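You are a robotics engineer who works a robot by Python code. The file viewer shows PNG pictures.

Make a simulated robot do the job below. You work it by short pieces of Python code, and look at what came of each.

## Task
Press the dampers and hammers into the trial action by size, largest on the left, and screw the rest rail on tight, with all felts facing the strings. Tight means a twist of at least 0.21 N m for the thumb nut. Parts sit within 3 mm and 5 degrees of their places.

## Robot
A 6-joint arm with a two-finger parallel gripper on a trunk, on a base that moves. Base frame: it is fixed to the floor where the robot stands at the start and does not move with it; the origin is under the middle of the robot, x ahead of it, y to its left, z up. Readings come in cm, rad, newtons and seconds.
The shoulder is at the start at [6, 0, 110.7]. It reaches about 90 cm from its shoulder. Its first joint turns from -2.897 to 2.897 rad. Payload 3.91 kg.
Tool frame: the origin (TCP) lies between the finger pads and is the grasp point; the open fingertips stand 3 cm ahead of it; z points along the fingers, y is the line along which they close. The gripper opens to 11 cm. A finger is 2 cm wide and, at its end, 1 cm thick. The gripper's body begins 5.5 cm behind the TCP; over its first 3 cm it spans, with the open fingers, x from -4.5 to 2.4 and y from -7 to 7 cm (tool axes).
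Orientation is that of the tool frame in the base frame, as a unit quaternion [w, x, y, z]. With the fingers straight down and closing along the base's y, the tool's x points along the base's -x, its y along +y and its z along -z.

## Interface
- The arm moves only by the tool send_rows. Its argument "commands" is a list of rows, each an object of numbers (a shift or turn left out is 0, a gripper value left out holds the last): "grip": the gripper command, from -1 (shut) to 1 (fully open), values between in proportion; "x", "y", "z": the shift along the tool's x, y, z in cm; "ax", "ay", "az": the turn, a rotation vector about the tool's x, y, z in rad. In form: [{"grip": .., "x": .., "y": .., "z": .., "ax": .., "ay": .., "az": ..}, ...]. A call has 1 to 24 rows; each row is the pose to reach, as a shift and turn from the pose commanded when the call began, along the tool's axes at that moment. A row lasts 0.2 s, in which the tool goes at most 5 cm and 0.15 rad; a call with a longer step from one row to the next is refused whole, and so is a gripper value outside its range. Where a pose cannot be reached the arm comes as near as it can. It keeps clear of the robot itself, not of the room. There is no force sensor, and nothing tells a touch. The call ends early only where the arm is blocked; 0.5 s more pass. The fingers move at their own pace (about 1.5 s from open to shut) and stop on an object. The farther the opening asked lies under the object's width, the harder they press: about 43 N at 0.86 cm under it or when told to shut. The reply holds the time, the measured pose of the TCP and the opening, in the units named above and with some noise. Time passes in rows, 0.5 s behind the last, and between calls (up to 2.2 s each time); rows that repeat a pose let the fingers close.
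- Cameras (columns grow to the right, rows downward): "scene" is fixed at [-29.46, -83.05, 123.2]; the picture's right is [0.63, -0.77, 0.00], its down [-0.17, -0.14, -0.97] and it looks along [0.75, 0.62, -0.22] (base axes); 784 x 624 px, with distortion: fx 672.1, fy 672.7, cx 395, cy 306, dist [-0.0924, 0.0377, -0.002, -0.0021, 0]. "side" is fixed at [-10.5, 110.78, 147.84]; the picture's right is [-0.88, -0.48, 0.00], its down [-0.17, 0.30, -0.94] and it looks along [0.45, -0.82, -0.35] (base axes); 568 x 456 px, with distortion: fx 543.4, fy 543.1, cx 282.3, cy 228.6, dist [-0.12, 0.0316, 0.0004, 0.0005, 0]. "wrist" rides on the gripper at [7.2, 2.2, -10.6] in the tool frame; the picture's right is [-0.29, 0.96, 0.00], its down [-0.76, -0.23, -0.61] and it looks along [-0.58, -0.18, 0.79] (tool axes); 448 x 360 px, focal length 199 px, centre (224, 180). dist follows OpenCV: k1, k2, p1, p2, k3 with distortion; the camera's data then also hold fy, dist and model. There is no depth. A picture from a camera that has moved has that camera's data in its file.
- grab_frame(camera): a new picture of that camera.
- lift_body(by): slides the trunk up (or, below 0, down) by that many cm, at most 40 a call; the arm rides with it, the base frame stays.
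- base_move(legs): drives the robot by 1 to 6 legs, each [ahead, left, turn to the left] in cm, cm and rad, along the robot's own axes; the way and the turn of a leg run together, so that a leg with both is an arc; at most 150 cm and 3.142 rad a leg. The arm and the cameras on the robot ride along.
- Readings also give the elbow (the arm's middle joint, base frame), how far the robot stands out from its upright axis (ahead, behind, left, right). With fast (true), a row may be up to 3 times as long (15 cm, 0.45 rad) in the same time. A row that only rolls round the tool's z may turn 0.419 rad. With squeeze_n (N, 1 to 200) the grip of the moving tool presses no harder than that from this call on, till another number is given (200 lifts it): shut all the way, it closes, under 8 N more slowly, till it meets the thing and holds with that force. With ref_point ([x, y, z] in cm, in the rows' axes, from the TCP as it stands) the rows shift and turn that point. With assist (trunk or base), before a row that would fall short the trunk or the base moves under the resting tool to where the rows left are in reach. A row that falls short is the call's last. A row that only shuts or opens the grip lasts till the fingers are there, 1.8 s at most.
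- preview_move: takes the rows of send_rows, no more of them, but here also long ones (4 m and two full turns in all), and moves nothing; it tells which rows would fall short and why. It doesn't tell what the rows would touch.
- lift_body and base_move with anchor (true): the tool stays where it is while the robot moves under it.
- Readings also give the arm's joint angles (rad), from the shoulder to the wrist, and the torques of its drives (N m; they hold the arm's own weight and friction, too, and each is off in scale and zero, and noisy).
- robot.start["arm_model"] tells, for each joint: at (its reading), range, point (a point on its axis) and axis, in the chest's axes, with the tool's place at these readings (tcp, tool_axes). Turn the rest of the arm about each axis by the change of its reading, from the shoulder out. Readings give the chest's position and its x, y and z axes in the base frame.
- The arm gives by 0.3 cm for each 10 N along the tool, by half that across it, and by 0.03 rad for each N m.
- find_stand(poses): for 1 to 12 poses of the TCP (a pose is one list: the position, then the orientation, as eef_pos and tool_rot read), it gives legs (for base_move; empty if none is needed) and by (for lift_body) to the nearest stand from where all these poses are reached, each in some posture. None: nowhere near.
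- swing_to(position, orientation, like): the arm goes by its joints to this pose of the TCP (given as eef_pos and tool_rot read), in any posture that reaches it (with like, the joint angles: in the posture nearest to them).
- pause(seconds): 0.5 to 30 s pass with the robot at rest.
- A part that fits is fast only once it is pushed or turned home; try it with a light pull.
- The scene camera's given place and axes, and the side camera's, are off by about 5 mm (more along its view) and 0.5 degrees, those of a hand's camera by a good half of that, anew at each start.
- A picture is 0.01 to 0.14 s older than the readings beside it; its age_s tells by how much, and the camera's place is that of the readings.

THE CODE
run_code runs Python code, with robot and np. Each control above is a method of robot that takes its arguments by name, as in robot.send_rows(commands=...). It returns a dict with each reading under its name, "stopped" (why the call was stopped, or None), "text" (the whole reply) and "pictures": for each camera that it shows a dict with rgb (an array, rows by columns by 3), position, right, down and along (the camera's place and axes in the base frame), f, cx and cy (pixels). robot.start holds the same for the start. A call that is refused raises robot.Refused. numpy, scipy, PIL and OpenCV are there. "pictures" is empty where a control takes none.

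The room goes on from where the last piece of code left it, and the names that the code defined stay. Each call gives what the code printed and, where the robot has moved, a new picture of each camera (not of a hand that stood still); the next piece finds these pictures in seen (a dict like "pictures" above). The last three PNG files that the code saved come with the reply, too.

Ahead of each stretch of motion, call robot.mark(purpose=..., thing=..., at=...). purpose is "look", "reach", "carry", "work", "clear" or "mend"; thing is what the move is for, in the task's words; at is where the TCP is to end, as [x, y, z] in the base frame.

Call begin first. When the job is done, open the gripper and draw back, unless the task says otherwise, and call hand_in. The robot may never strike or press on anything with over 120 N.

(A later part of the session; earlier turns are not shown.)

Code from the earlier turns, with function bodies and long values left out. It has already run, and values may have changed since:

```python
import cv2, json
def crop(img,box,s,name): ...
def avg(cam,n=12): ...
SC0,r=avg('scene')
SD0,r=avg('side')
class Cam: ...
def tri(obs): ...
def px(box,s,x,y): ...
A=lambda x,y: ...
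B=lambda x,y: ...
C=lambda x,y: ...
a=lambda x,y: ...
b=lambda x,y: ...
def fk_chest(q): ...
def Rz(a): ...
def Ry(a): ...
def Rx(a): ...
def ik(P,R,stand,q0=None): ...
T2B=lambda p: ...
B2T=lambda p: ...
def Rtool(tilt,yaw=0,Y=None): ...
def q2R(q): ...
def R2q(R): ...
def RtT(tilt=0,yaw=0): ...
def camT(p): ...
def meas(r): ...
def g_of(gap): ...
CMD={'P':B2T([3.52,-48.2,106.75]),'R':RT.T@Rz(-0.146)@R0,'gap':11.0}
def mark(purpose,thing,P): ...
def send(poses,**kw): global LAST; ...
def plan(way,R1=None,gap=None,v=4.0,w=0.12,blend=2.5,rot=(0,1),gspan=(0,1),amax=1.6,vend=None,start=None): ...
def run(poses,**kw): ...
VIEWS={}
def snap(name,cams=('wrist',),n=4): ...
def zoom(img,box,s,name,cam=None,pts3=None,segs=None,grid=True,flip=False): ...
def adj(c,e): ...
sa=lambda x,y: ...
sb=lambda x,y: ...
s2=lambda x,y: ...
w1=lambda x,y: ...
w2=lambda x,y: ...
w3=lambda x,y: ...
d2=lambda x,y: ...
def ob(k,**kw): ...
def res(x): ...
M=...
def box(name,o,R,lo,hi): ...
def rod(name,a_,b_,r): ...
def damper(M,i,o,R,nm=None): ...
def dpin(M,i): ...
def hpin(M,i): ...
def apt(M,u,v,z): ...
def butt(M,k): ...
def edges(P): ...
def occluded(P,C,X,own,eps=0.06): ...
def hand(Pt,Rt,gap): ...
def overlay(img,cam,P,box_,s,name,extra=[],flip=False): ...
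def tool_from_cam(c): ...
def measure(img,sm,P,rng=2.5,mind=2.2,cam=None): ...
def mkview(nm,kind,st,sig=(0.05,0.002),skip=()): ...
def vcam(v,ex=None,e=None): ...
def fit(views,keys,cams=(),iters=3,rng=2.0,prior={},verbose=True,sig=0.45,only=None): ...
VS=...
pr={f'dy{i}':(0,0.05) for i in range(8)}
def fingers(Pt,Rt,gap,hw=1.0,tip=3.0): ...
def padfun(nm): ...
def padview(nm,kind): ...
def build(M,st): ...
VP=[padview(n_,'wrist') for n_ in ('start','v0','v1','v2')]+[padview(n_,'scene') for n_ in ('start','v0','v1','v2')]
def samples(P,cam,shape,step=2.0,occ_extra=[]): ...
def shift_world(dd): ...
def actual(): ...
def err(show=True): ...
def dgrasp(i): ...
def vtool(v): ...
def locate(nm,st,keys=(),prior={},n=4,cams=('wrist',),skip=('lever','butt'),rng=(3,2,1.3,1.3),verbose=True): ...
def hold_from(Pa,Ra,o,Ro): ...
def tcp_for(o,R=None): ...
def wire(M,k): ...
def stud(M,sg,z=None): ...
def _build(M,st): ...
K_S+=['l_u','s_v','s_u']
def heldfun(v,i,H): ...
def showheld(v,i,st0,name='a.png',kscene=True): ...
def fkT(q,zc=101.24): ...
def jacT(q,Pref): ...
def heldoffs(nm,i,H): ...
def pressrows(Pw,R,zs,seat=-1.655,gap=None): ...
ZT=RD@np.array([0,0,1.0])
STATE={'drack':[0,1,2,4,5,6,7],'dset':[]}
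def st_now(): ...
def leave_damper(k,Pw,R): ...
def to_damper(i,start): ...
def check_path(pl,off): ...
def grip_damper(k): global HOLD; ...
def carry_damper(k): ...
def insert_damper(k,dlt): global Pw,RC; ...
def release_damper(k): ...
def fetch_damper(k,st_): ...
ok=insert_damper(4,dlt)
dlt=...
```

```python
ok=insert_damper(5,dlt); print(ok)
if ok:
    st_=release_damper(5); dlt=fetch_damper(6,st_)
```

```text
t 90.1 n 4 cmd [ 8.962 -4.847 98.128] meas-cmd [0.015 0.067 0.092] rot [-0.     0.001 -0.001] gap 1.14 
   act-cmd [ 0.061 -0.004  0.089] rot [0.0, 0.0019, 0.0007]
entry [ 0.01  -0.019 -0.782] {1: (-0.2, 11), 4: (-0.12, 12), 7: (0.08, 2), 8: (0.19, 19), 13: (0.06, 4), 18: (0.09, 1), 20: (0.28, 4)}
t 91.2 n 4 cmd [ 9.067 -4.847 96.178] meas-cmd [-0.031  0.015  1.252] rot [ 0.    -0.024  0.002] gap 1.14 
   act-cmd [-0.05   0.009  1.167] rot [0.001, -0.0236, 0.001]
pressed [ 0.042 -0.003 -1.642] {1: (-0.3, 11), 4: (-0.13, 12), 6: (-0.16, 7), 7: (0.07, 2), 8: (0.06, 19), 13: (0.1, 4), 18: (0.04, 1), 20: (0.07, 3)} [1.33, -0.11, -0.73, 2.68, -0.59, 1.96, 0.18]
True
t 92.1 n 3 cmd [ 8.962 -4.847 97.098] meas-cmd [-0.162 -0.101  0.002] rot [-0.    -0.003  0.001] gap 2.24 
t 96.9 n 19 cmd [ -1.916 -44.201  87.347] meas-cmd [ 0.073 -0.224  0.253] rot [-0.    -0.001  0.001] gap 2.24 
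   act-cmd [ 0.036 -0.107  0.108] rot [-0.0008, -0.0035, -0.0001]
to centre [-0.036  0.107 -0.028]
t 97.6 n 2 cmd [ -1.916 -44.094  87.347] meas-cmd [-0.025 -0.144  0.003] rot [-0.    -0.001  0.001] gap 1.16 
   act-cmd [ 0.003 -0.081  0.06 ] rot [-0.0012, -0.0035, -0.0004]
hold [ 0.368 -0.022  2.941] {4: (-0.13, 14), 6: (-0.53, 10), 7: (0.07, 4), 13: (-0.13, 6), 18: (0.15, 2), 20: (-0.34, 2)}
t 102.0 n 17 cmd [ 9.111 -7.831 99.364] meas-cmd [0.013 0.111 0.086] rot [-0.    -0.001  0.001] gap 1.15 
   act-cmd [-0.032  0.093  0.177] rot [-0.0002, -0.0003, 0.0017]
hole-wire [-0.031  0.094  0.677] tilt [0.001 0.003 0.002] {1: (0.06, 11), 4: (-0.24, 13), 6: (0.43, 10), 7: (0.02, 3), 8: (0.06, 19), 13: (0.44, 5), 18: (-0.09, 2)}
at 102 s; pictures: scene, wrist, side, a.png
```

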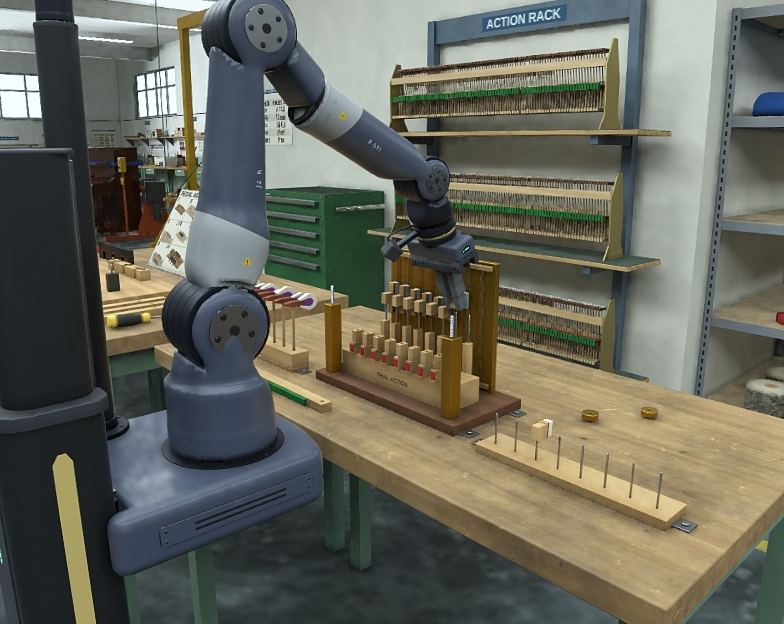

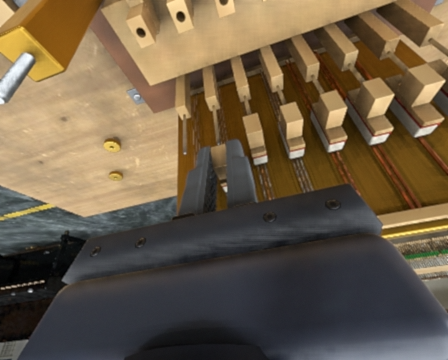

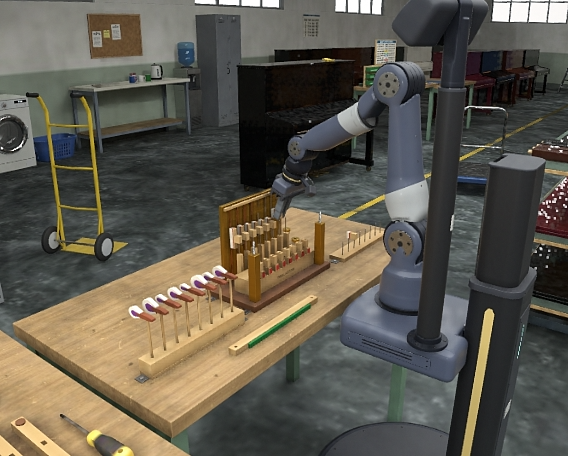

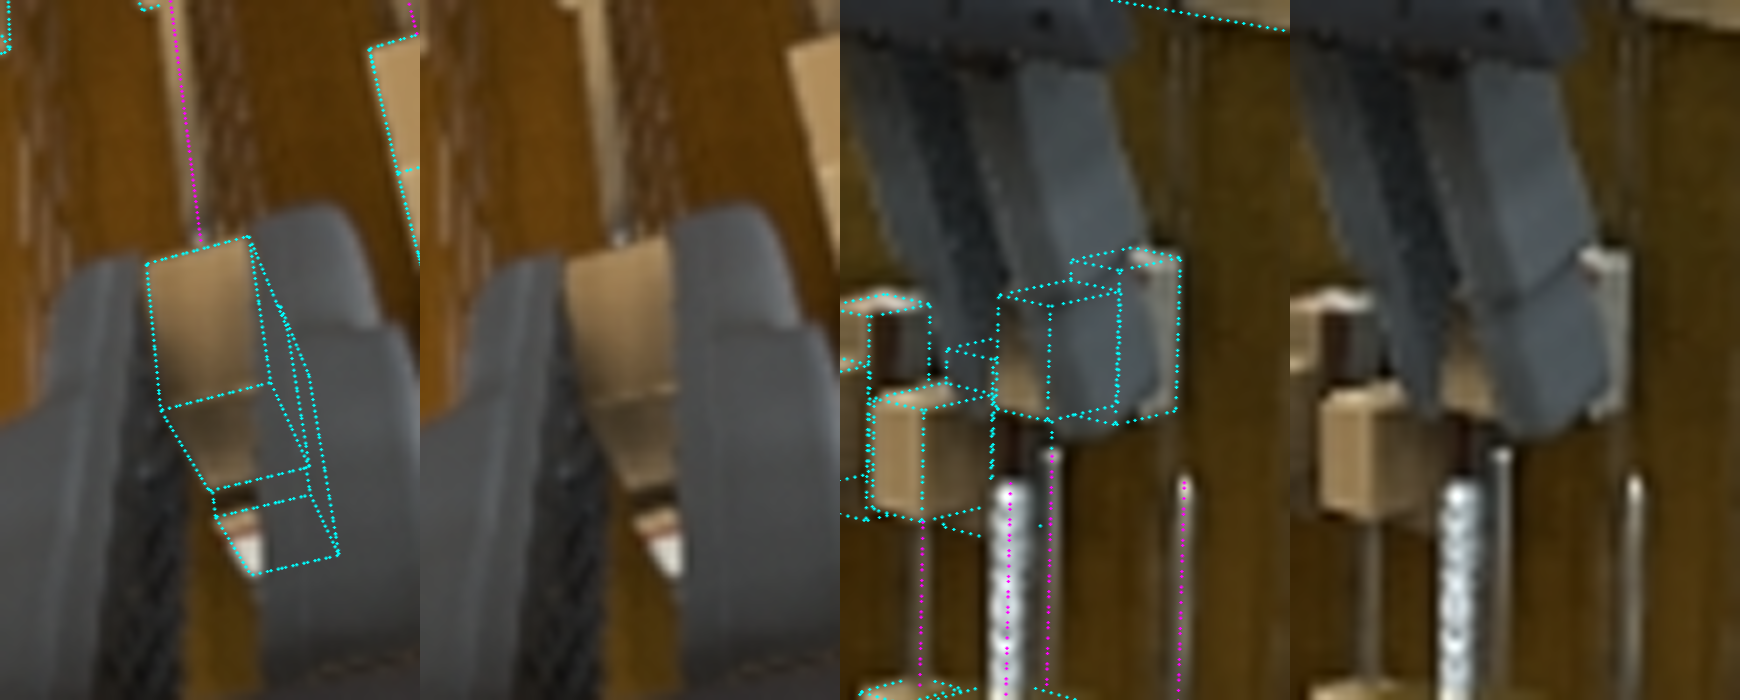

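```python
ok=insert_damper(6,dlt); print(ok)
if ok:
    st_=release_damper(6); dlt=fetch_damper(7,st_)
```

```text
t 103.2 n 4 cmd [ 9.121 -7.899 97.937] meas-cmd [ 0.112 -0.077  0.173] rot [-0.    -0.001  0.001] gap 1.15 
   act-cmd [0.063 0.026 0.133] rot [0.0006, -0.001, 0.0026]
entry [ 0.076 -0.039 -0.794] {1: (0.06, 11), 4: (-0.31, 13), 6: (0.44, 10), 7: (0.04, 3), 8: (-0.0, 19), 13: (0.4, 5), 18: (-0.15, 2), 20: (2.09, 1)}
t 104.1 n 4 cmd [ 9.226 -7.899 95.987] meas-cmd [-0.091 -0.031  1.293] rot [-0.002 -0.022  0.002] gap 1.15 
   act-cmd [-0.091  0.065  1.21 ] rot [-0.0011, -0.0225, 0.0026]
pressed [ 0.052 -0.005 -1.659] {1: (-0.03, 11), 4: (-0.24, 13), 6: (0.63, 8), 7: (0.07, 3), 8: (0.06, 19), 13: (0.65, 5), 18: (-0.4, 2), 20: (-2.05, 1)} [0.74, 3.0, -0.67, 1.54, -0.37, 0.96, 0.18]
True
t 105.1 n 3 cmd [ 9.121 -7.899 96.907] meas-cmd [ 0.092 -0.009 -0.007] rot [-0.002  0.003  0.006] gap 2.24 
t 108.7 n 16 cmd [ -1.894 -33.386  87.347] meas-cmd [ 0.095 -0.088  0.133] rot [-0.002  0.003  0.006] gap 2.24 
   act-cmd [0.035 0.031 0.158] rot [-0.0024, 0.002, 0.002]
to centre [-0.035 -0.031 -0.078]
t 109.4 n 1 cmd [ -1.894 -33.386  87.347] meas-cmd [ 0.055 -0.094  0.103] rot [-0.002  0.003  0.006] gap 1.14 
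   act-cmd [-0.008  0.024  0.129] rot [-0.003, 0.0015, 0.0014]
hold [ 0.368 -0.017  3.011] {1: (-0.59, 1), 4: (0.16, 14), 6: (0.1, 12), 13: (-0.45, 7)}
t 112.4 n 14 cmd [  9.08  -10.83   99.429] meas-cmd [-0.008 -0.121  0.061] rot [-0.001  0.001  0.002] gap 1.14 
   act-cmd [ 0.115 -0.117  0.118] rot [-0.0003, -0.0008, 0.0014]
hole-wire [ 0.118 -0.117  0.619] tilt [ 0.003 -0.002 -0.   ] {1: (-0.08, 12), 4: (-0.04, 13), 6: (1.06, 10), 8: (-0.05, 19), 13: (0.46, 6)}
at 112 s; pictures: scene, wrist, side, a.png
```

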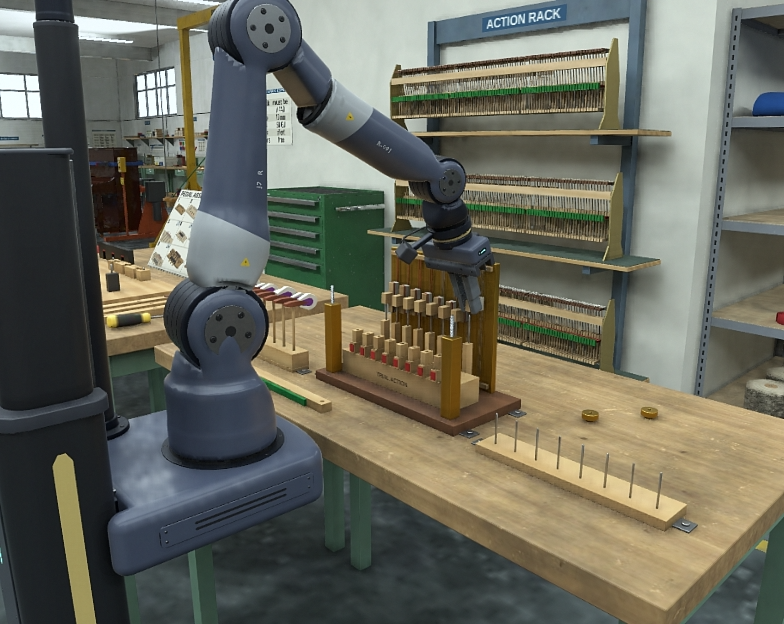

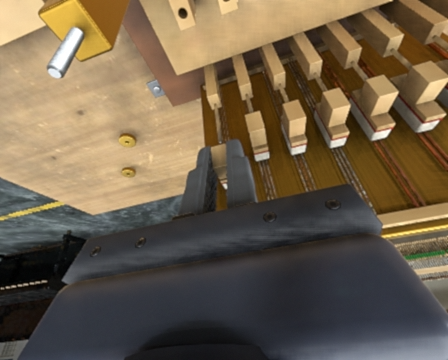

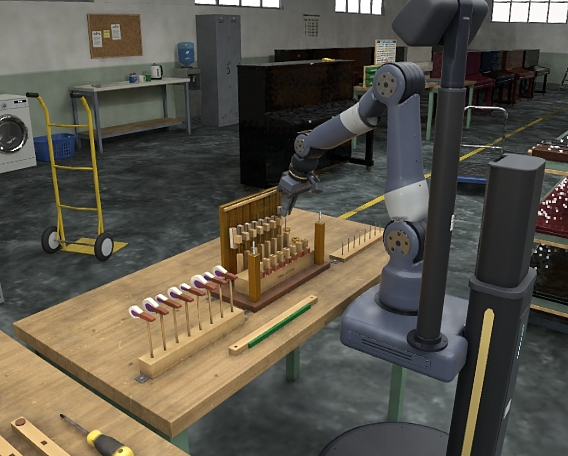

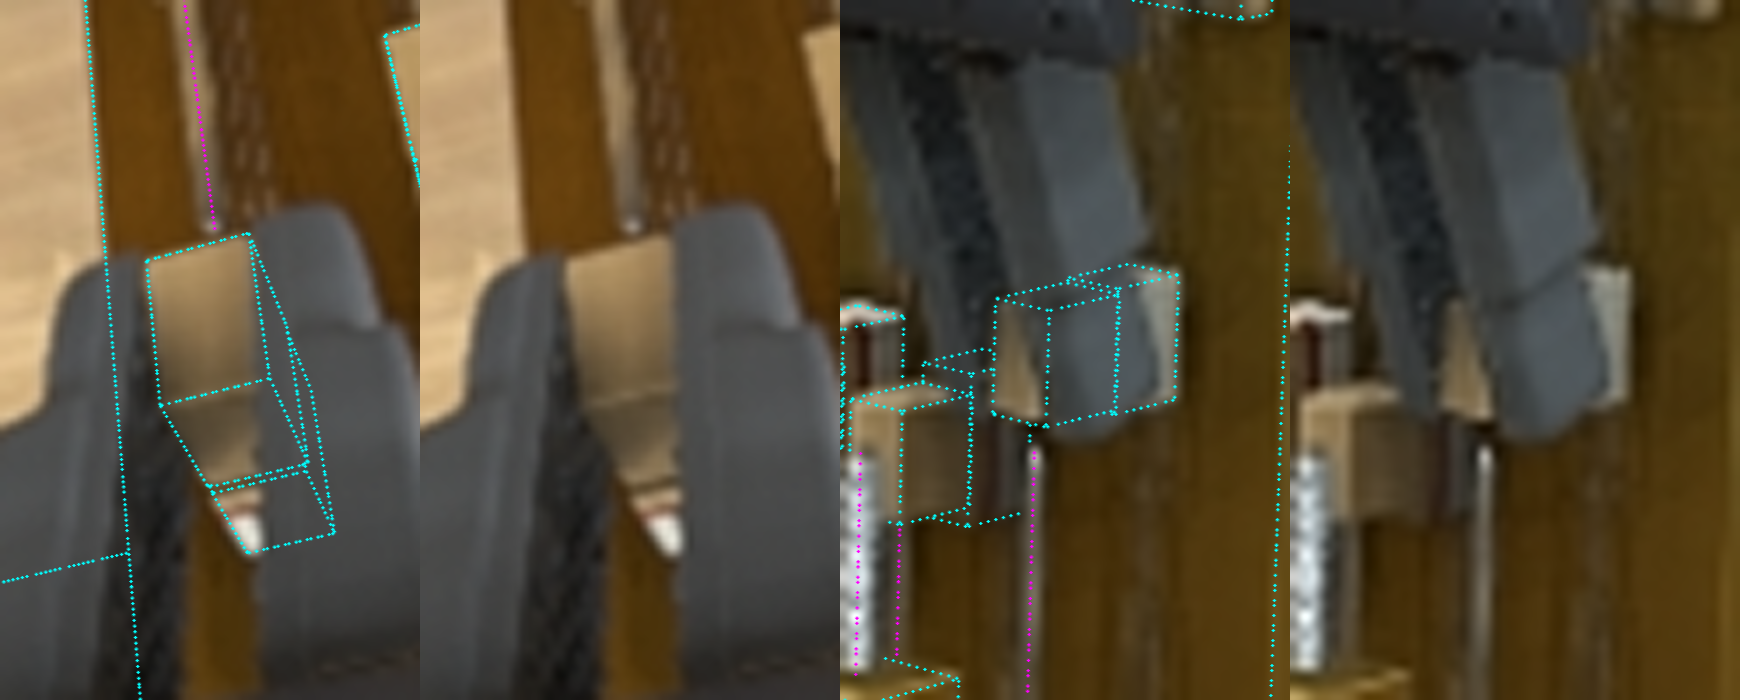

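```python
ok=insert_damper(7,dlt); print(ok)
if ok: st_=release_damper(7)
d=snap('dd',('wrist','scene','side'),10)
zoom(SD0['rgb'],(122,258,245,335),12,'a.png'); zoom(SC0['rgb'],(215,268,325,320),13,'b.png')
```

```text
t 113.6 n 4 cmd [  9.001 -10.772  98.06 ] meas-cmd [ 0.048 -0.091  0.22 ] rot [ 0.002 -0.005  0.001] gap 1.14 
   act-cmd [ 0.047 -0.046  0.14 ] rot [0.0002, -0.0054, 0.0009]
entry [-0.017  0.013 -0.725] {1: (-0.33, 12), 4: (-0.02, 13), 6: (0.93, 9), 8: (0.01, 19), 13: (0.44, 6)}
t 114.7 n 4 cmd [  9.105 -10.772  96.11 ] meas-cmd [ 0.026 -0.17   1.13 ] rot [-0.004 -0.026  0.002] gap 1.14 
   act-cmd [-0.028 -0.06   1.14 ] rot [-0.0022, -0.0271, 0.0023]
pressed [ 0.039 -0.007 -1.667] {1: (-0.23, 12), 4: (0.05, 13), 6: (1.17, 10), 8: (-0.08, 19), 13: (0.5, 6)} [0.73, 0.41, -0.48, 4.03, -0.4, 2.08, 0.2]
True
t 115.6 n 3 cmd [  9.001 -10.772  97.03 ] meas-cmd [-0.059 -0.046 -0.05 ] rot [-0.005  0.     0.002] gap 2.25
at 116 s; pictures: scene, wrist, side, a.png, b.png
```

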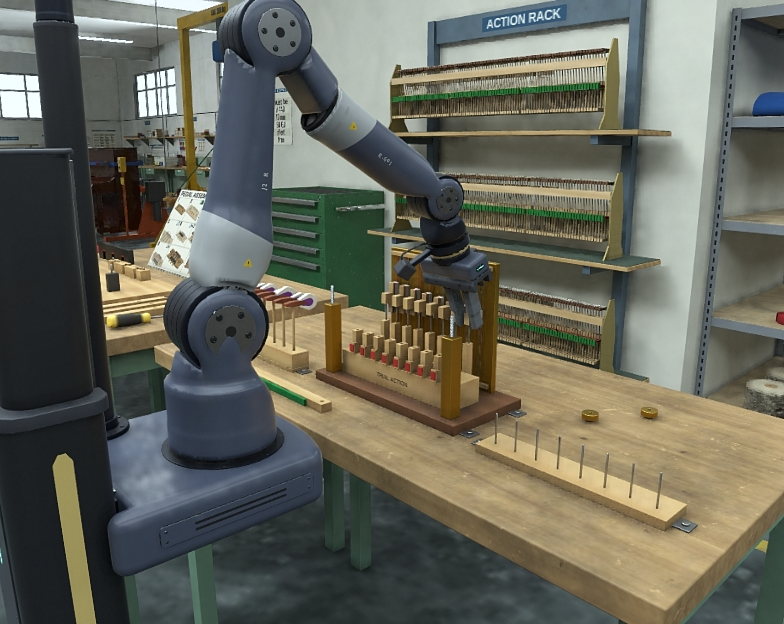

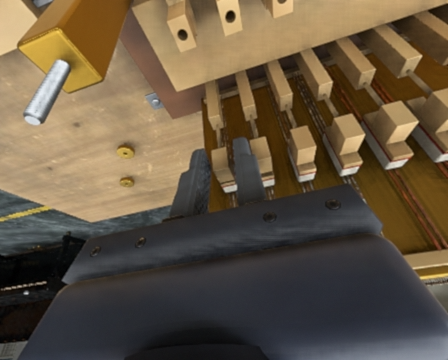

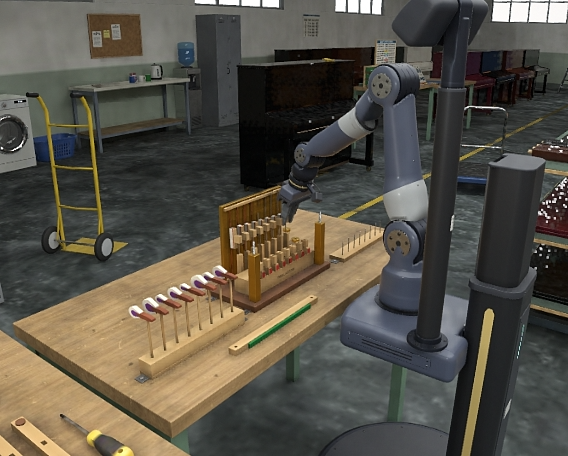

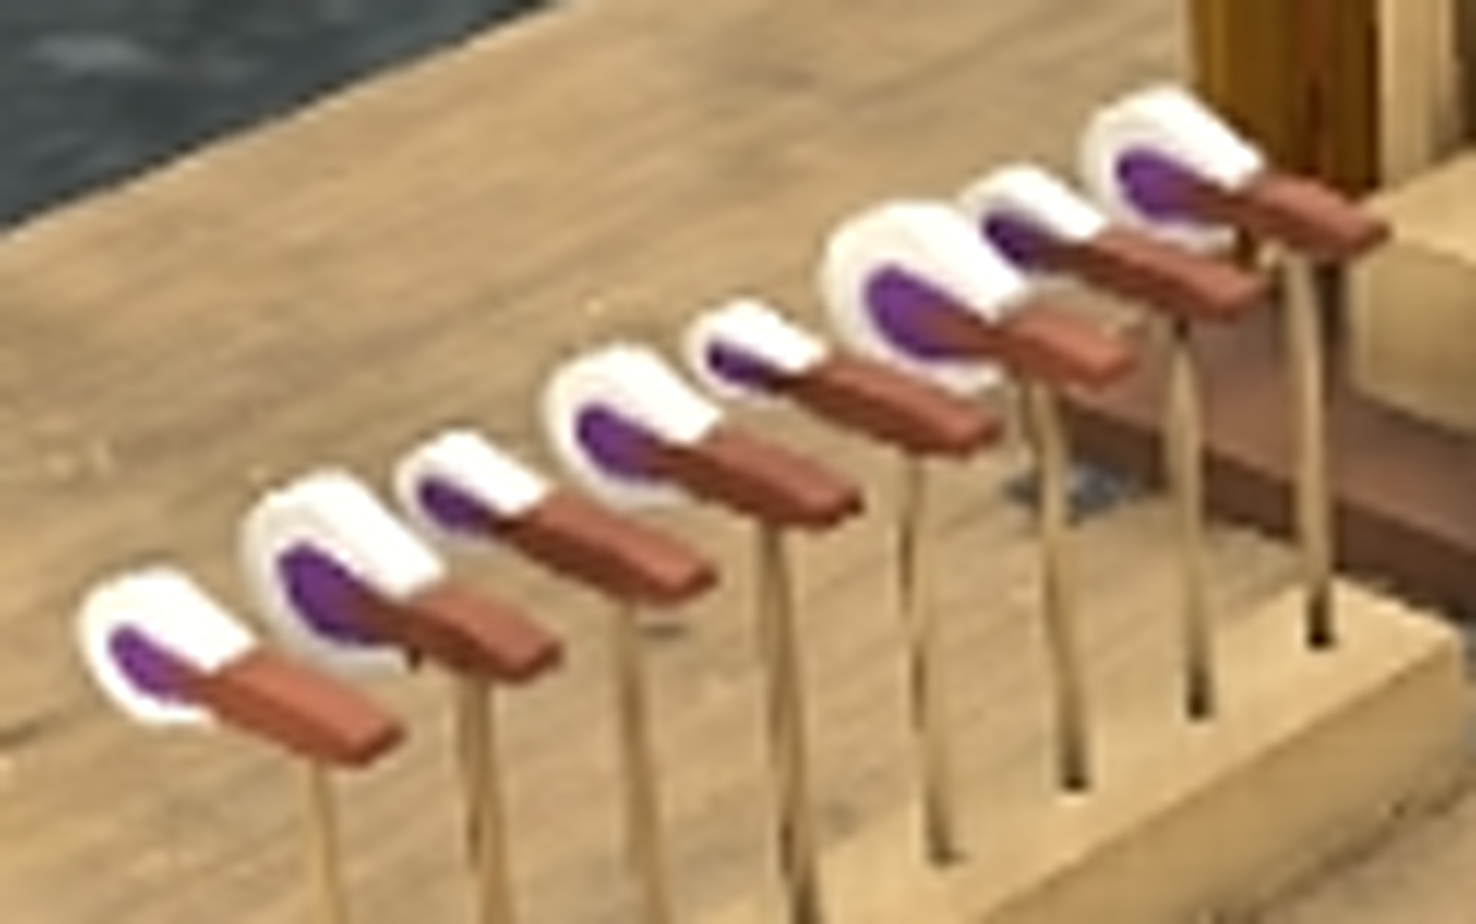

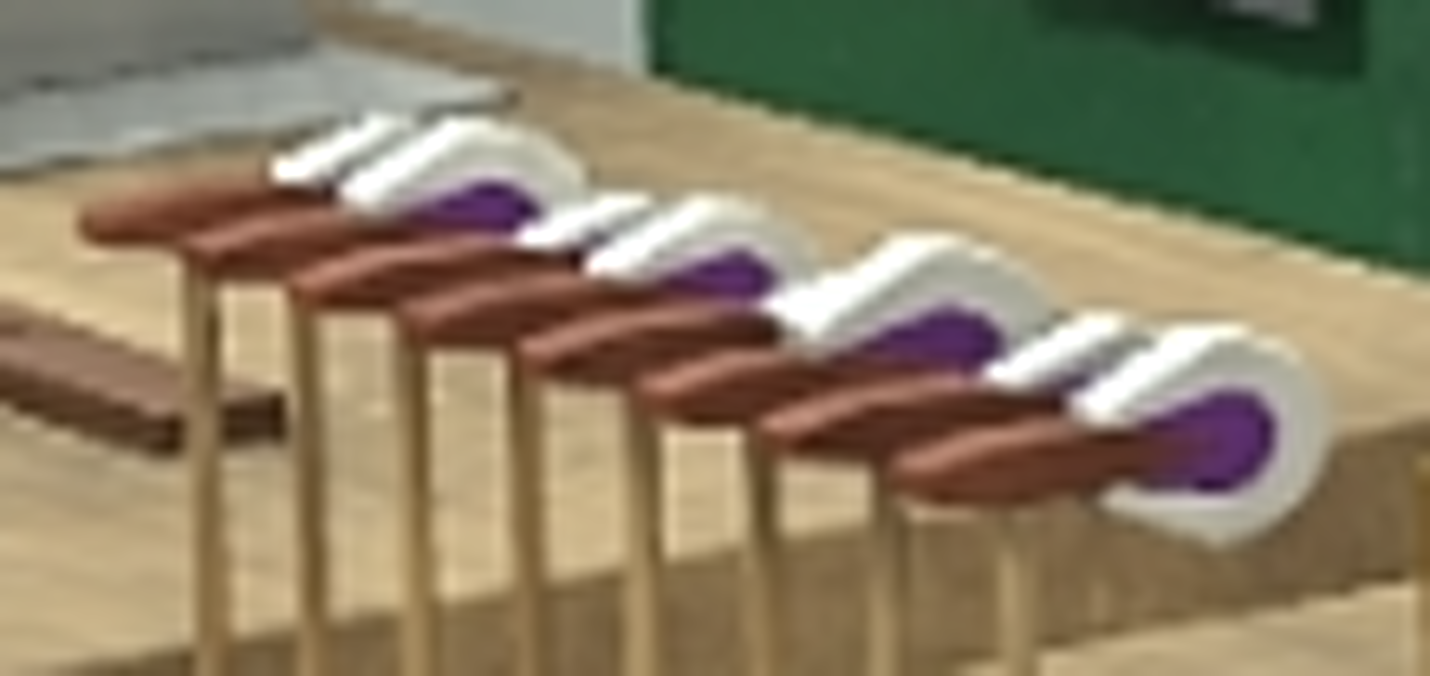

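```python
cS=vcam(VS[0]); cD=vcam(VS[1]); hs=lambda x,y:px((122,258),12,x,y); hc=lambda x,y:px((215,268),13,x,y)
rear=[(215,672),(400,603),(508,515),(683,445),(795,372),(990,320),(1075,240),(1232,188)]
top=[(160,567),(332,470),(465,430),(628,343),(745,298),(915,200),(1022,165),(1160,86)]
tail=[(362,762),(520,680),(672,600),(820,523),(958,452),(1092,383),(1220,318),(1345,255)]
ctop=[(380,114),(475,117),(625,195),(712,196),None,(930,233),(1100,313),(1205,324)]
for i in range(8):
    p=hpin(M,i); f=lambda c,uv,dv:(c.onplane(uv,p[1]+dv,1)-p)[[0,2]]
    print(i,'rear',f(cD,hs(*rear[i]),.5),'top',f(cD,hs(*top[i]),-.5),'tail',f(cD,hs(*tail[i]),.5),'scene top',f(cS,hc(*ctop[i]),.5) if ctop[i] else None)
p=hpin(M,7)
for nm,uv in dict(tail=(925,485),tailtop=(925,470),mtop=(1040,440),mbot=(1030,502),tip=(1335,425),bot=(1215,548),top=(1235,332),rear=(1110,425),rearb=(1108,500)).items(): print(nm,cS.onplane(hc(*uv),p[1]-.5,1)-p)
# butt holes from the wrist pictures
def holecent(v,k):
    cam=vcam(v); c=cam.proj(butt(M,k)); 
    if not(10<c[0]<438 and 10<c[1]<200): return None
    g=np.linspace(-.5,.5,41); U,V=np.meshgrid(g,g,indexing='ij'); X=butt(M,k)+np.stack([U,V,0*U],-1); uv=cam.proj(X).astype(np.float32)
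    im=cv2.remap(v['img'].astype(np.float32).mean(2),uv[...,0],uv[...,1],cv2.INTER_CUBIC)
    hi=np.percentile(im,75); lo=im.min(); w=np.clip(((hi-im)/(hi-lo)-.3)/.4,0,1)*(U**2+V**2<.48**2)
    return (w*U).sum()/w.sum(),(w*V).sum()/w.sum(),2*np.sqrt(w.sum()*.025**2/np.pi)
for k in range(8):
    o=[holecent(vv,k) for vv in [VS[5]]+[VIEWS[f'h{j}']['view'] for j in range(8)]]; o=np.array([x for x in o if x is not None])
    if len(o): print(k,len(o),o.mean(0),o.std(0))
```

```text
0 rear [ 1.864 93.662] top [ 4.477 94.422] tail [-1.935 93.229] scene top [ 4.067 94.516]
1 rear [ 1.224 93.687] top [ 4.054 94.998] tail [-1.853 93.203] scene top [ 3.88 95.  ]
2 rear [ 2.487 93.533] top [ 4.721 94.153] tail [-1.798 93.214] scene top [ 4.621 94.071]
3 rear [ 1.744 93.726] top [ 4.217 94.676] tail [-1.809 93.254] scene top [ 4.126 94.659]
4 rear [ 2.571 93.556] top [ 4.946 94.021] tail [-1.711 93.202] scene top None
5 rear [ 0.984 93.722] top [ 3.906 95.048] tail [-1.664 93.185] scene top [ 3.717 95.189]
6 rear [ 2.222 93.707] top [ 4.606 94.295] tail [-1.602 93.138] scene top [ 4.491 94.348]
7 rear [ 1.379 93.741] top [ 4.217 94.846] tail [-1.599 93.122] scene top [ 3.992 94.824]
tail [-1.846 -0.5   93.38 ]
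tailtop [-1.836 -0.5   93.608]
mtop [ 0.226 -0.5   93.747]
mbot [ 0.008 -0.5   92.823]
tip [ 5.673 -0.5   93.141]
bot [ 3.356 -0.5   91.562]
top [ 3.848 -0.5   94.881]
rear [ 1.5   -0.5   93.783]
rearb [ 1.418 -0.5   92.629]
0 1 [ 0.019 -0.001  0.558] [0. 0. 0.]
1 3 [0.016 0.001 0.553] [0.    0.006 0.014]
2 4 [0.017 0.001 0.557] [0.005 0.003 0.012]
3 5 [0.009 0.    0.55 ] [0.004 0.007 0.012]
4 6 [ 0.014 -0.006  0.545] [0.004 0.006 0.013]
5 6 [ 0.015 -0.009  0.547] [0.006 0.007 0.013]
6 6 [ 0.013 -0.008  0.548] [0.004 0.004 0.018]
7 6 [ 0.012 -0.006  0.549] [0.004 0.005 0.017]
at 116 s; pictures: none, as the robot has not moved
```

```python
HORD=[5,1,7,3,0,6,2,4]; RV=RtT(0); TV=np.array([0,0,-3.0])
M.update(hz0=93.27,hw=0.52,hh=0.47)
def hgrasp(i): return hpin(M,i)+[-0.12,0,M['hz0']-0.8]-TV
P0=CMD['P']; Pg=hgrasp(5)
mark('reach','largest hammer',Pg)
pl=plan([P0-6*ZT,np.array([1.5,2,105.5]),np.array([-1.0,26,104.5]),Pg+[0,0,4.5]],RV,blend=[2.5,6,4],rot=(0.15,0.8))
check_path(pl,0)
r=run(pl)
STATE['hrack']=list(range(8))
v,Pa,Ra=locate('H0',st_now(),cams=('wrist','scene','side'),verbose=True,rng=(4,3,2,1.3))
overlay(v['img'],vcam(v),build(M,st_now()),(0,0,448,230),3.2,'a.png',v['occ']); zoom(v['img'],(130,70,380,220),5.5,'b.png');
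```

```text
[[  8.63 -10.77  97.95]
 [  7.68 -10.77 100.3 ]
 [  6.66 -10.08 102.28]
 [  5.62  -8.01 103.22]
 [  4.21  -4.58 104.  ]
 [  2.8   -0.93 104.75]
 [  1.73   2.87 105.18]
 [  1.02   6.78 105.29]
 [  0.59  10.73 105.14]
 [  0.18  14.68 104.97]
 [ -0.23  18.63 104.81]
 [ -0.64  22.59 104.63]
 [ -0.94  26.44 103.77]
 [ -1.04  29.83 101.95]
 [ -1.06  31.97 100.52]
 [ -1.06  32.79  99.97]]
t 119.8 n 16 cmd [-1.065 32.791 99.97 ] meas-cmd [0.153 0.013 0.26 ] rot [-0.002  0.002 -0.005] gap 2.25 

H0 wrist 1219 mad 0.193 [-0.0635, 0.1411, -0.0153, 0.0005, -0.0003, 0.0011]
   act-cmd [0.099 0.06  0.199] rot [-0.0028, 0.0008, -0.0016]
at 120 s; pictures: scene, wrist, side, a.png, b.png
```

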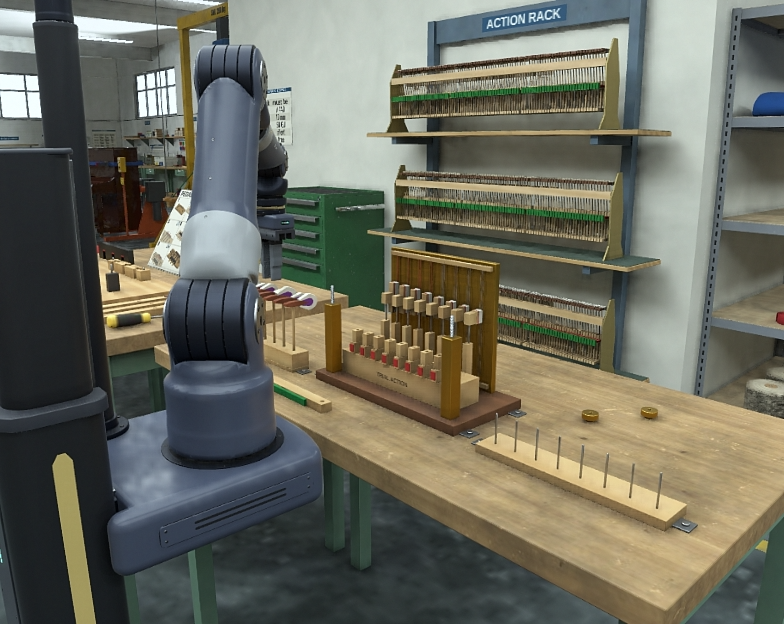

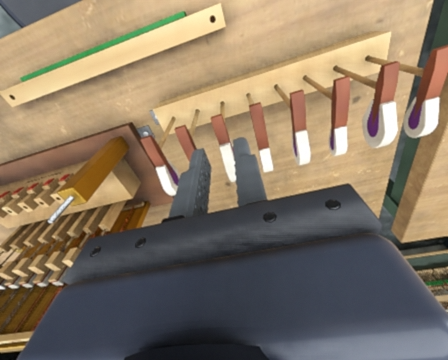

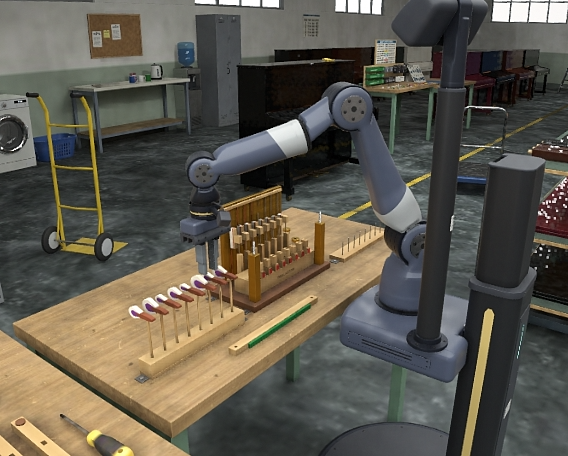

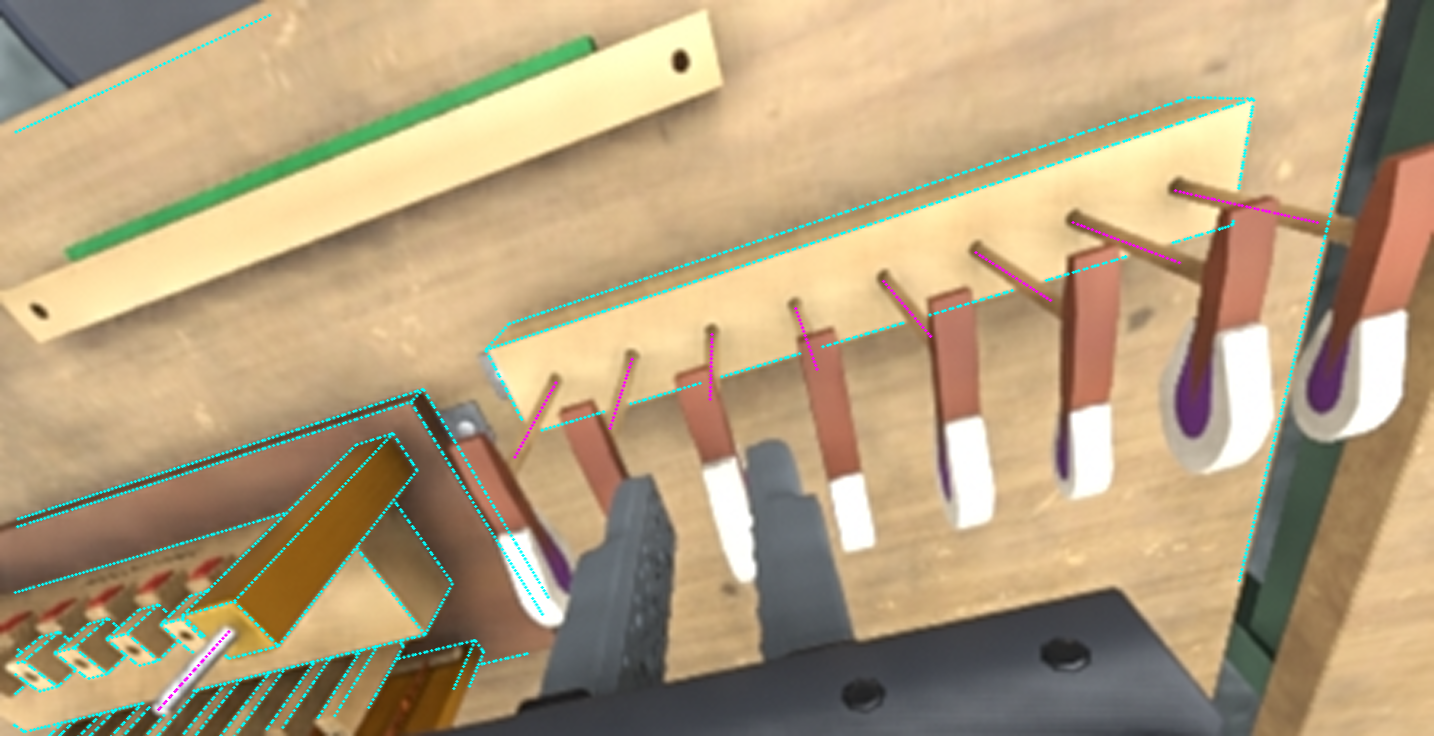

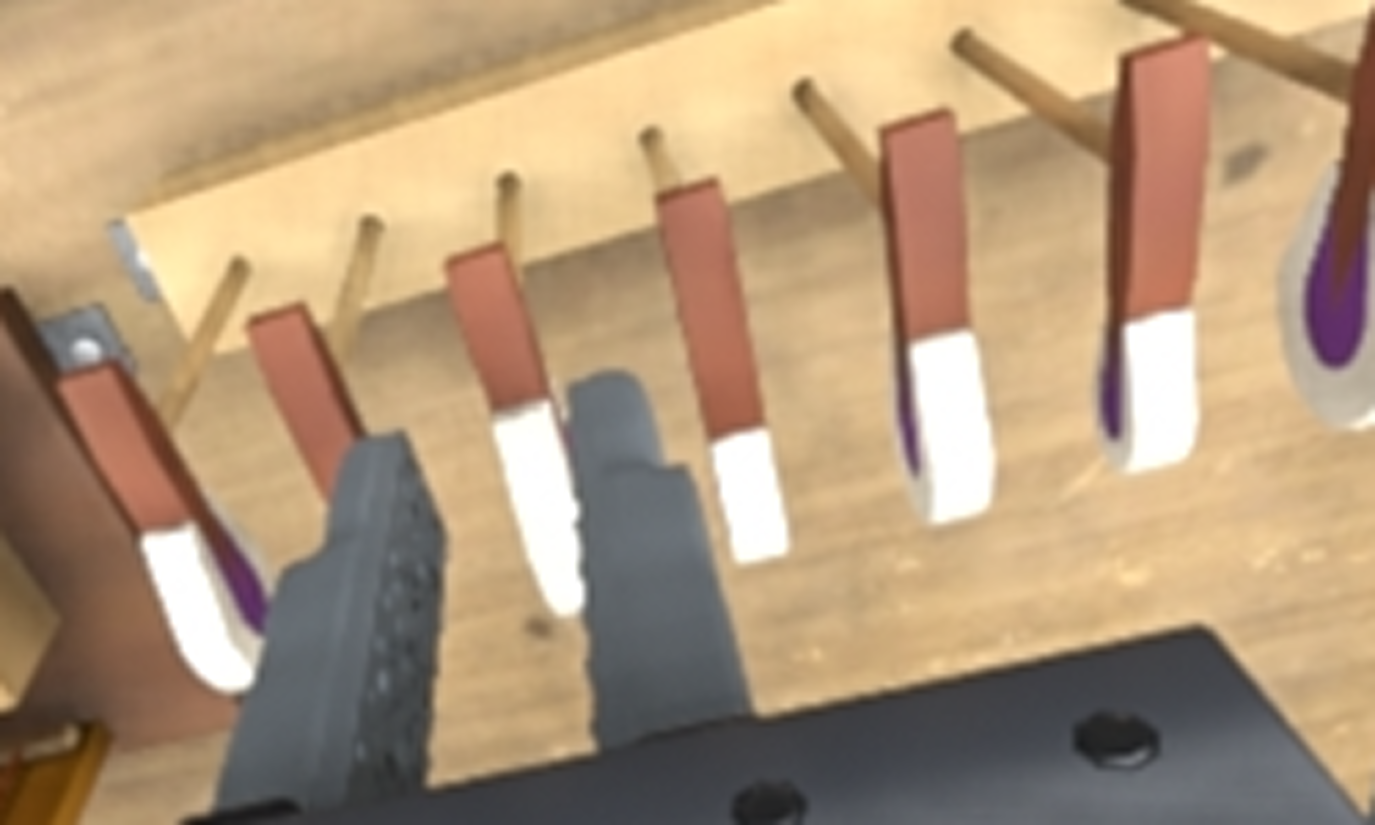

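```python
M.update(r_u=-9.8,r_v=19.3,r_yaw=0.,r_hw=1.0,r_hl=16.5,r_z=81.6,rf_u=0.55,rf_hl=12.3,rf_z0=80.15,rf_z1=81.45,hw=0.5,ht=-1.85)
FR=[1.86,1.22,2.45,1.68,2.65,1.0,2.2,1.42]; FH=[1.25,1.72,0.85,1.4,0.7,1.9,1.07,1.55]
for i in range(8): M[f'fr{i}']=FR[i]; M[f'ty{i}']=0.; M[f'tv{i}']=0.; M[f'tu{i}']=0.
def head(M,i,o,R,nm):
    return [box(nm,o,R,[-0.4,-M['hw'],M['hh']-.03],[M[f'fr{i}']-.1,M['hw'],M['hh']-.03]),
            box('_m',o,R,[M['ht']-.05,-M['hw']+.05,-.3],[-.45,M['hw']-.05,.3]),box('_m',o,R,[-.45,-M['hw']+.05,-.45],[M[f'fr{i}'],M['hw']-.05,.38]),
            box('_f',o,R,[M[f'fr{i}'],-.6,-.6],[5.7,.6,.6]),box('_f',o,R,[M[f'fr{i}']+1.,-.6,-FH[i]],[5.4,.6,FH[i]])]
def railbox(M,o,R,nm='rail'):
    return [box(nm,o,R,[-M['r_hw'],-M['r_hl'],0],[M['r_hw'],M['r_hl'],M['r_z']-M['zt']]),
            box(nm+'felt',o,R,[-M['r_hw']-M['rf_u'],-M['rf_hl'],M['rf_z0']-M['zt']],[-M['r_hw'],M['rf_hl'],M['rf_z1']-M['zt']])]
def build(M,st):
    if st.get('bare'):
        P=[]
        for f in st['extra']: P+=f(M)
        return P
    P=_build(M,{**st,'hrack':[]}); Z=np.array([0,0,1.])
    for i in st.get('hrack',range(8)):
        p=hpin(M,i); top=p+[M[f'tu{i}'],M[f'tv{i}'],M['hz0']]; bot=p+Z*M['hr_z']
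        P.append(rod(f'shank{i}',bot,bot+(top-bot)*0.93,0.25)); P+=head(M,i,top,Rz(M['yaw']+M[f'ty{i}']),f'head{i}')
    for k in st.get('hset',()):
        bot=hole(M,k); top=bot*[1,1,0]+[M[f'qu{k}'],M[f'qv{k}'],M[f'qz{k}']]
        P.append(rod(f'Qs{k}',bot,bot+(top-bot)*0.93,0.25)); P+=head(M,HORD[k],top,Rz(M['yaw']+M[f'qy{k}']),f'Qh{k}')
    if st.get('rail',True): P+=railbox(M,[M['r_u'],M['r_v'],M['zt']],Rz(M['yaw']+M['r_yaw']))
    return P
def hole(M,k): return butt(M,k)+Rz(M['yaw'])@[0.014,-0.003,0]
for k in range(8): M[f'qu{k}']=0.; M[f'qv{k}']=0.; M[f'qz{k}']=100.; M[f'qy{k}']=0.
cam=vcam(v); wa=lambda x,y:px((0,0),3.2,x,y)
hl,hr_=cam.onplane(wa(681,61),81.6),cam.onplane(wa(39,311),81.6); print(hl,hr_,cam.onplane(wa(708,10),81.6),cam.onplane(wa(723,85),81.6),cam.onplane(wa(590,38),81.45))
M['r_u'],M['r_v']=((hl+hr_)/2)[:2]; M['r_yaw']=-np.arctan2(hl[0]-hr_[0],hl[1]-hr_[1])
v['sig']=np.r_[[.07]*3,[.002]*3]; vH0=v
extra_views=[VIEWS[n_]['view'] for n_ in ('g1','h2','h4','h6')]
for w_ in extra_views: w_['sig']=np.r_[[.07]*3,[.002]*3]; w_['skip']=tuple(w_['skip'])+('S',)
K_H=['hw','r_u','r_v','r_yaw','r_hw','r_hl','r_z','rf_u','rf_hl']+[f'tu{i}' for i in range(8)]+[f'tv{i}' for i in range(8)]
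for i in range(8): pr[f'tu{i}']=(0,.1); pr[f'tv{i}']=(0,.1); pr[f'ty{i}']=(0,.02)
VS[0]['skip']=VS[1]['skip']=('head',); VS[1]['skip']=('head','D','lever','butt','wire')
fit(VS+VP+[vH0]+extra_views,K_S+K_H+['fw','ft','fg'],('scene','side','wrist'),iters=4,rng=[2.5,2,1.3,1.3],prior=pr)
overlay(v['img'],vcam(v),build(M,st_now()),(0,0,448,230),3.2,'a.png',v['occ'])
cam=vcam(v)
for i in range(8):
    us=np.arange(-0.5,4,0.01); p=hpin(M,i); X=p+np.c_[us,0*us,0*us+93.72]; uv=cam.proj(X).astype(np.float32)
    b_=cv2.remap(v['img'].astype(np.float32),uv[None,:,0],uv[None,:,1],cv2.INTER_CUBIC)[0,:,2]; j=np.argmax(b_>175); print(i,round(us[j],2),end='; ')
```

```text
[-9.863 34.357 81.6  ] [-9.967  4.21  81.6  ] [-10.899  35.707  81.6  ] [-8.763 35.616 81.6  ] [-11.419  31.441  81.45 ]
zt=80.015(0.011)  yaw=-0.001(0.001)  dr_u=-1.142(0.025)  dr_v=-38.789(0.018)  dr_sp=3.605(0.002)  dr_z=81.325(0.009)  dr_f=-2.024(0.009)  dr_b=3.570(0.014)  dr_hl=14.793(0.010)  dr_yaw=-0.000(0.001)  a_u=0.706(0.027)  a_v=-0.286(0.022)  ab_f=-2.279(0.011)  ab_b=14.656(0.019)  ab_hw=17.982(0.012)  ab_z=81.671(0.011)  p_v=15.117(0.012)  p_h=1.084(0.003)  p_z=94.806(0.014)  m_f=1.226(0.009)  m_b=8.168(0.012)  m_hw=13.995(0.011)  m_z=86.118(0.013)  sp=3.001(0.002)  w_u=9.162(0.010)  pl_f=12.636(0.013)  pl_b=13.726(0.020)  pl_hw=12.914(0.011)  pl_z=104.392(0.015)  bar_f=11.734(0.047)  bar_z0=103.263(0.018)  bar_z1=103.957(0.015)  bar_hw=12.319(0.053)  hr_u=-0.965(0.043)  hr_v=38.234(0.040)  hr_sp=3.605(0.009)  hr_z=83.777(0.024)  hr_f=-2.111(0.021)  hr_b=1.914(0.026)  hr_hl=14.802(0.023)  hr_yaw=0.000(0.001)  l_hu=0.731(0.003)  l_hv=0.509(0.002)  b_hu=0.878(0.002)  b_hv=0.577(0.002)  b_u=2.171(0.007)  b_z=90.414(0.012)  l_z=91.124(0.011)  l_u=8.916(0.009)  s_v=15.095(0.030)  s_u=-0.084(0.028)  hw=0.534(0.006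)  r_u=-9.912(0.034)  r_v=19.282(0.038)  r_yaw=-0.003(0.001)  r_hw=1.104(0.008)  r_hl=16.390(0.025)  r_z=81.545(0.022)  rf_u=0.551(0.018)  rf_hl=12.131(0.091)  tu0=0.117(0.034)  tu1=0.116(0.038)  tu2=0.115(0.045)  tu3=0.090(0.059)  tu4=0.033(0.077)  tu5=0.042(0.076)  tu6=0.016(0.062)  tu7=0.059(0.059)  tv0=-0.001(0.037)  tv1=0.008(0.029)  tv2=0.007(0.022)  tv3=0.012(0.024)  tv4=0.012(0.020)  tv5=0.040(0.030)  tv6=0.050(0.032)  tv7=0.044(0.040)  fw=0.983(0.006)  ft=3.006(0.024)  fg=0.094(0.007)
scene [0.3035, -0.2829, 0.334, 0.008, -0.0011, 0.0003] [0.0256, 0.0374, 0.0245, 0.0004, 0.0004, 0.0004]
side [-0.6876, -0.1146, 0.4171, -0.0037, -0.0009, -0.0021] [0.1919, 0.2364, 0.1773, 0.0015, 0.0012, 0.0016]
wrist [0.1495, -0.2028, -0.8273, 0.0019, -0.0031, 0.0005] [0.0112, 0.017, 0.0227, 0.0008, 0.0007, 0.0007]
s0 scene 2073 mad 0.139 
s0 side 815 mad 0.113 
v1 wrist 925 mad 0.155 [-0.0069, 0.0052, 0.0236, -0.0009, 0.0003, 0.0]
v2 wrist 1197 mad 0.142 [-0.0252, 0.0071, -0.0885, -0.0003, 0.0005, -0.0003]
g0 wrist 1213 mad 0.151 [0.0599, 0.0089, -0.0497, 0.0012, -0.0003, 0.0019]
t0 wrist 1426 mad 0.159 [-0.0298, -0.0252, 0.0464, -0.0009, 0.0002, 0.0001]
c0 wrist 1194 mad 0.154 [0.0327, -0.0746, 0.0413, 0.0011, -0.0009, -0.0001]
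h0 wrist 1202 mad 0.142 [0.0399, 0.0286, 0.0368, -0.0002, -0.0002, 0.0001]
start wrist 82 mad 0.111 
v0 wrist 75 mad 0.126 
v1 wrist 39 mad 0.114 
v2 wrist 39 mad 0.136 
start scene 141 mad 0.153 
v0 scene 96 mad 0.155 
v1 scene 37 mad 0.089 
v2 scene 17 mad 0.298 
H0 wrist 1719 mad 0.098 [-0.0089, 0.1062, 0.014, 0.001, 0.0009, 0.0008]
g1 wrist 759 mad 0.116 [0.0391, -0.0212, 0.0019, 0.0013, -0.0, -0.0004]
h2 wrist 1171 mad 0.128 [0.0087, 0.0116, -0.1074, -0.0005, -0.0012, -0.001]
h4 wrist 1202 mad 0.152 [-0.0078, 0.0032, -0.004, -0.0019, -0.0013, 0.0009]
h6 wrist 1127 mad 0.132 [-0.0629, -0.0202, 0.0193, 0.0007, 0.0015, -0.0009]
0 1.9; 1 1.19; 2 2.31; 3 1.67; 4 2.52; 5 1.0; 6 -0.5; 7 1.47;
at 120 s; pictures: a.png
```

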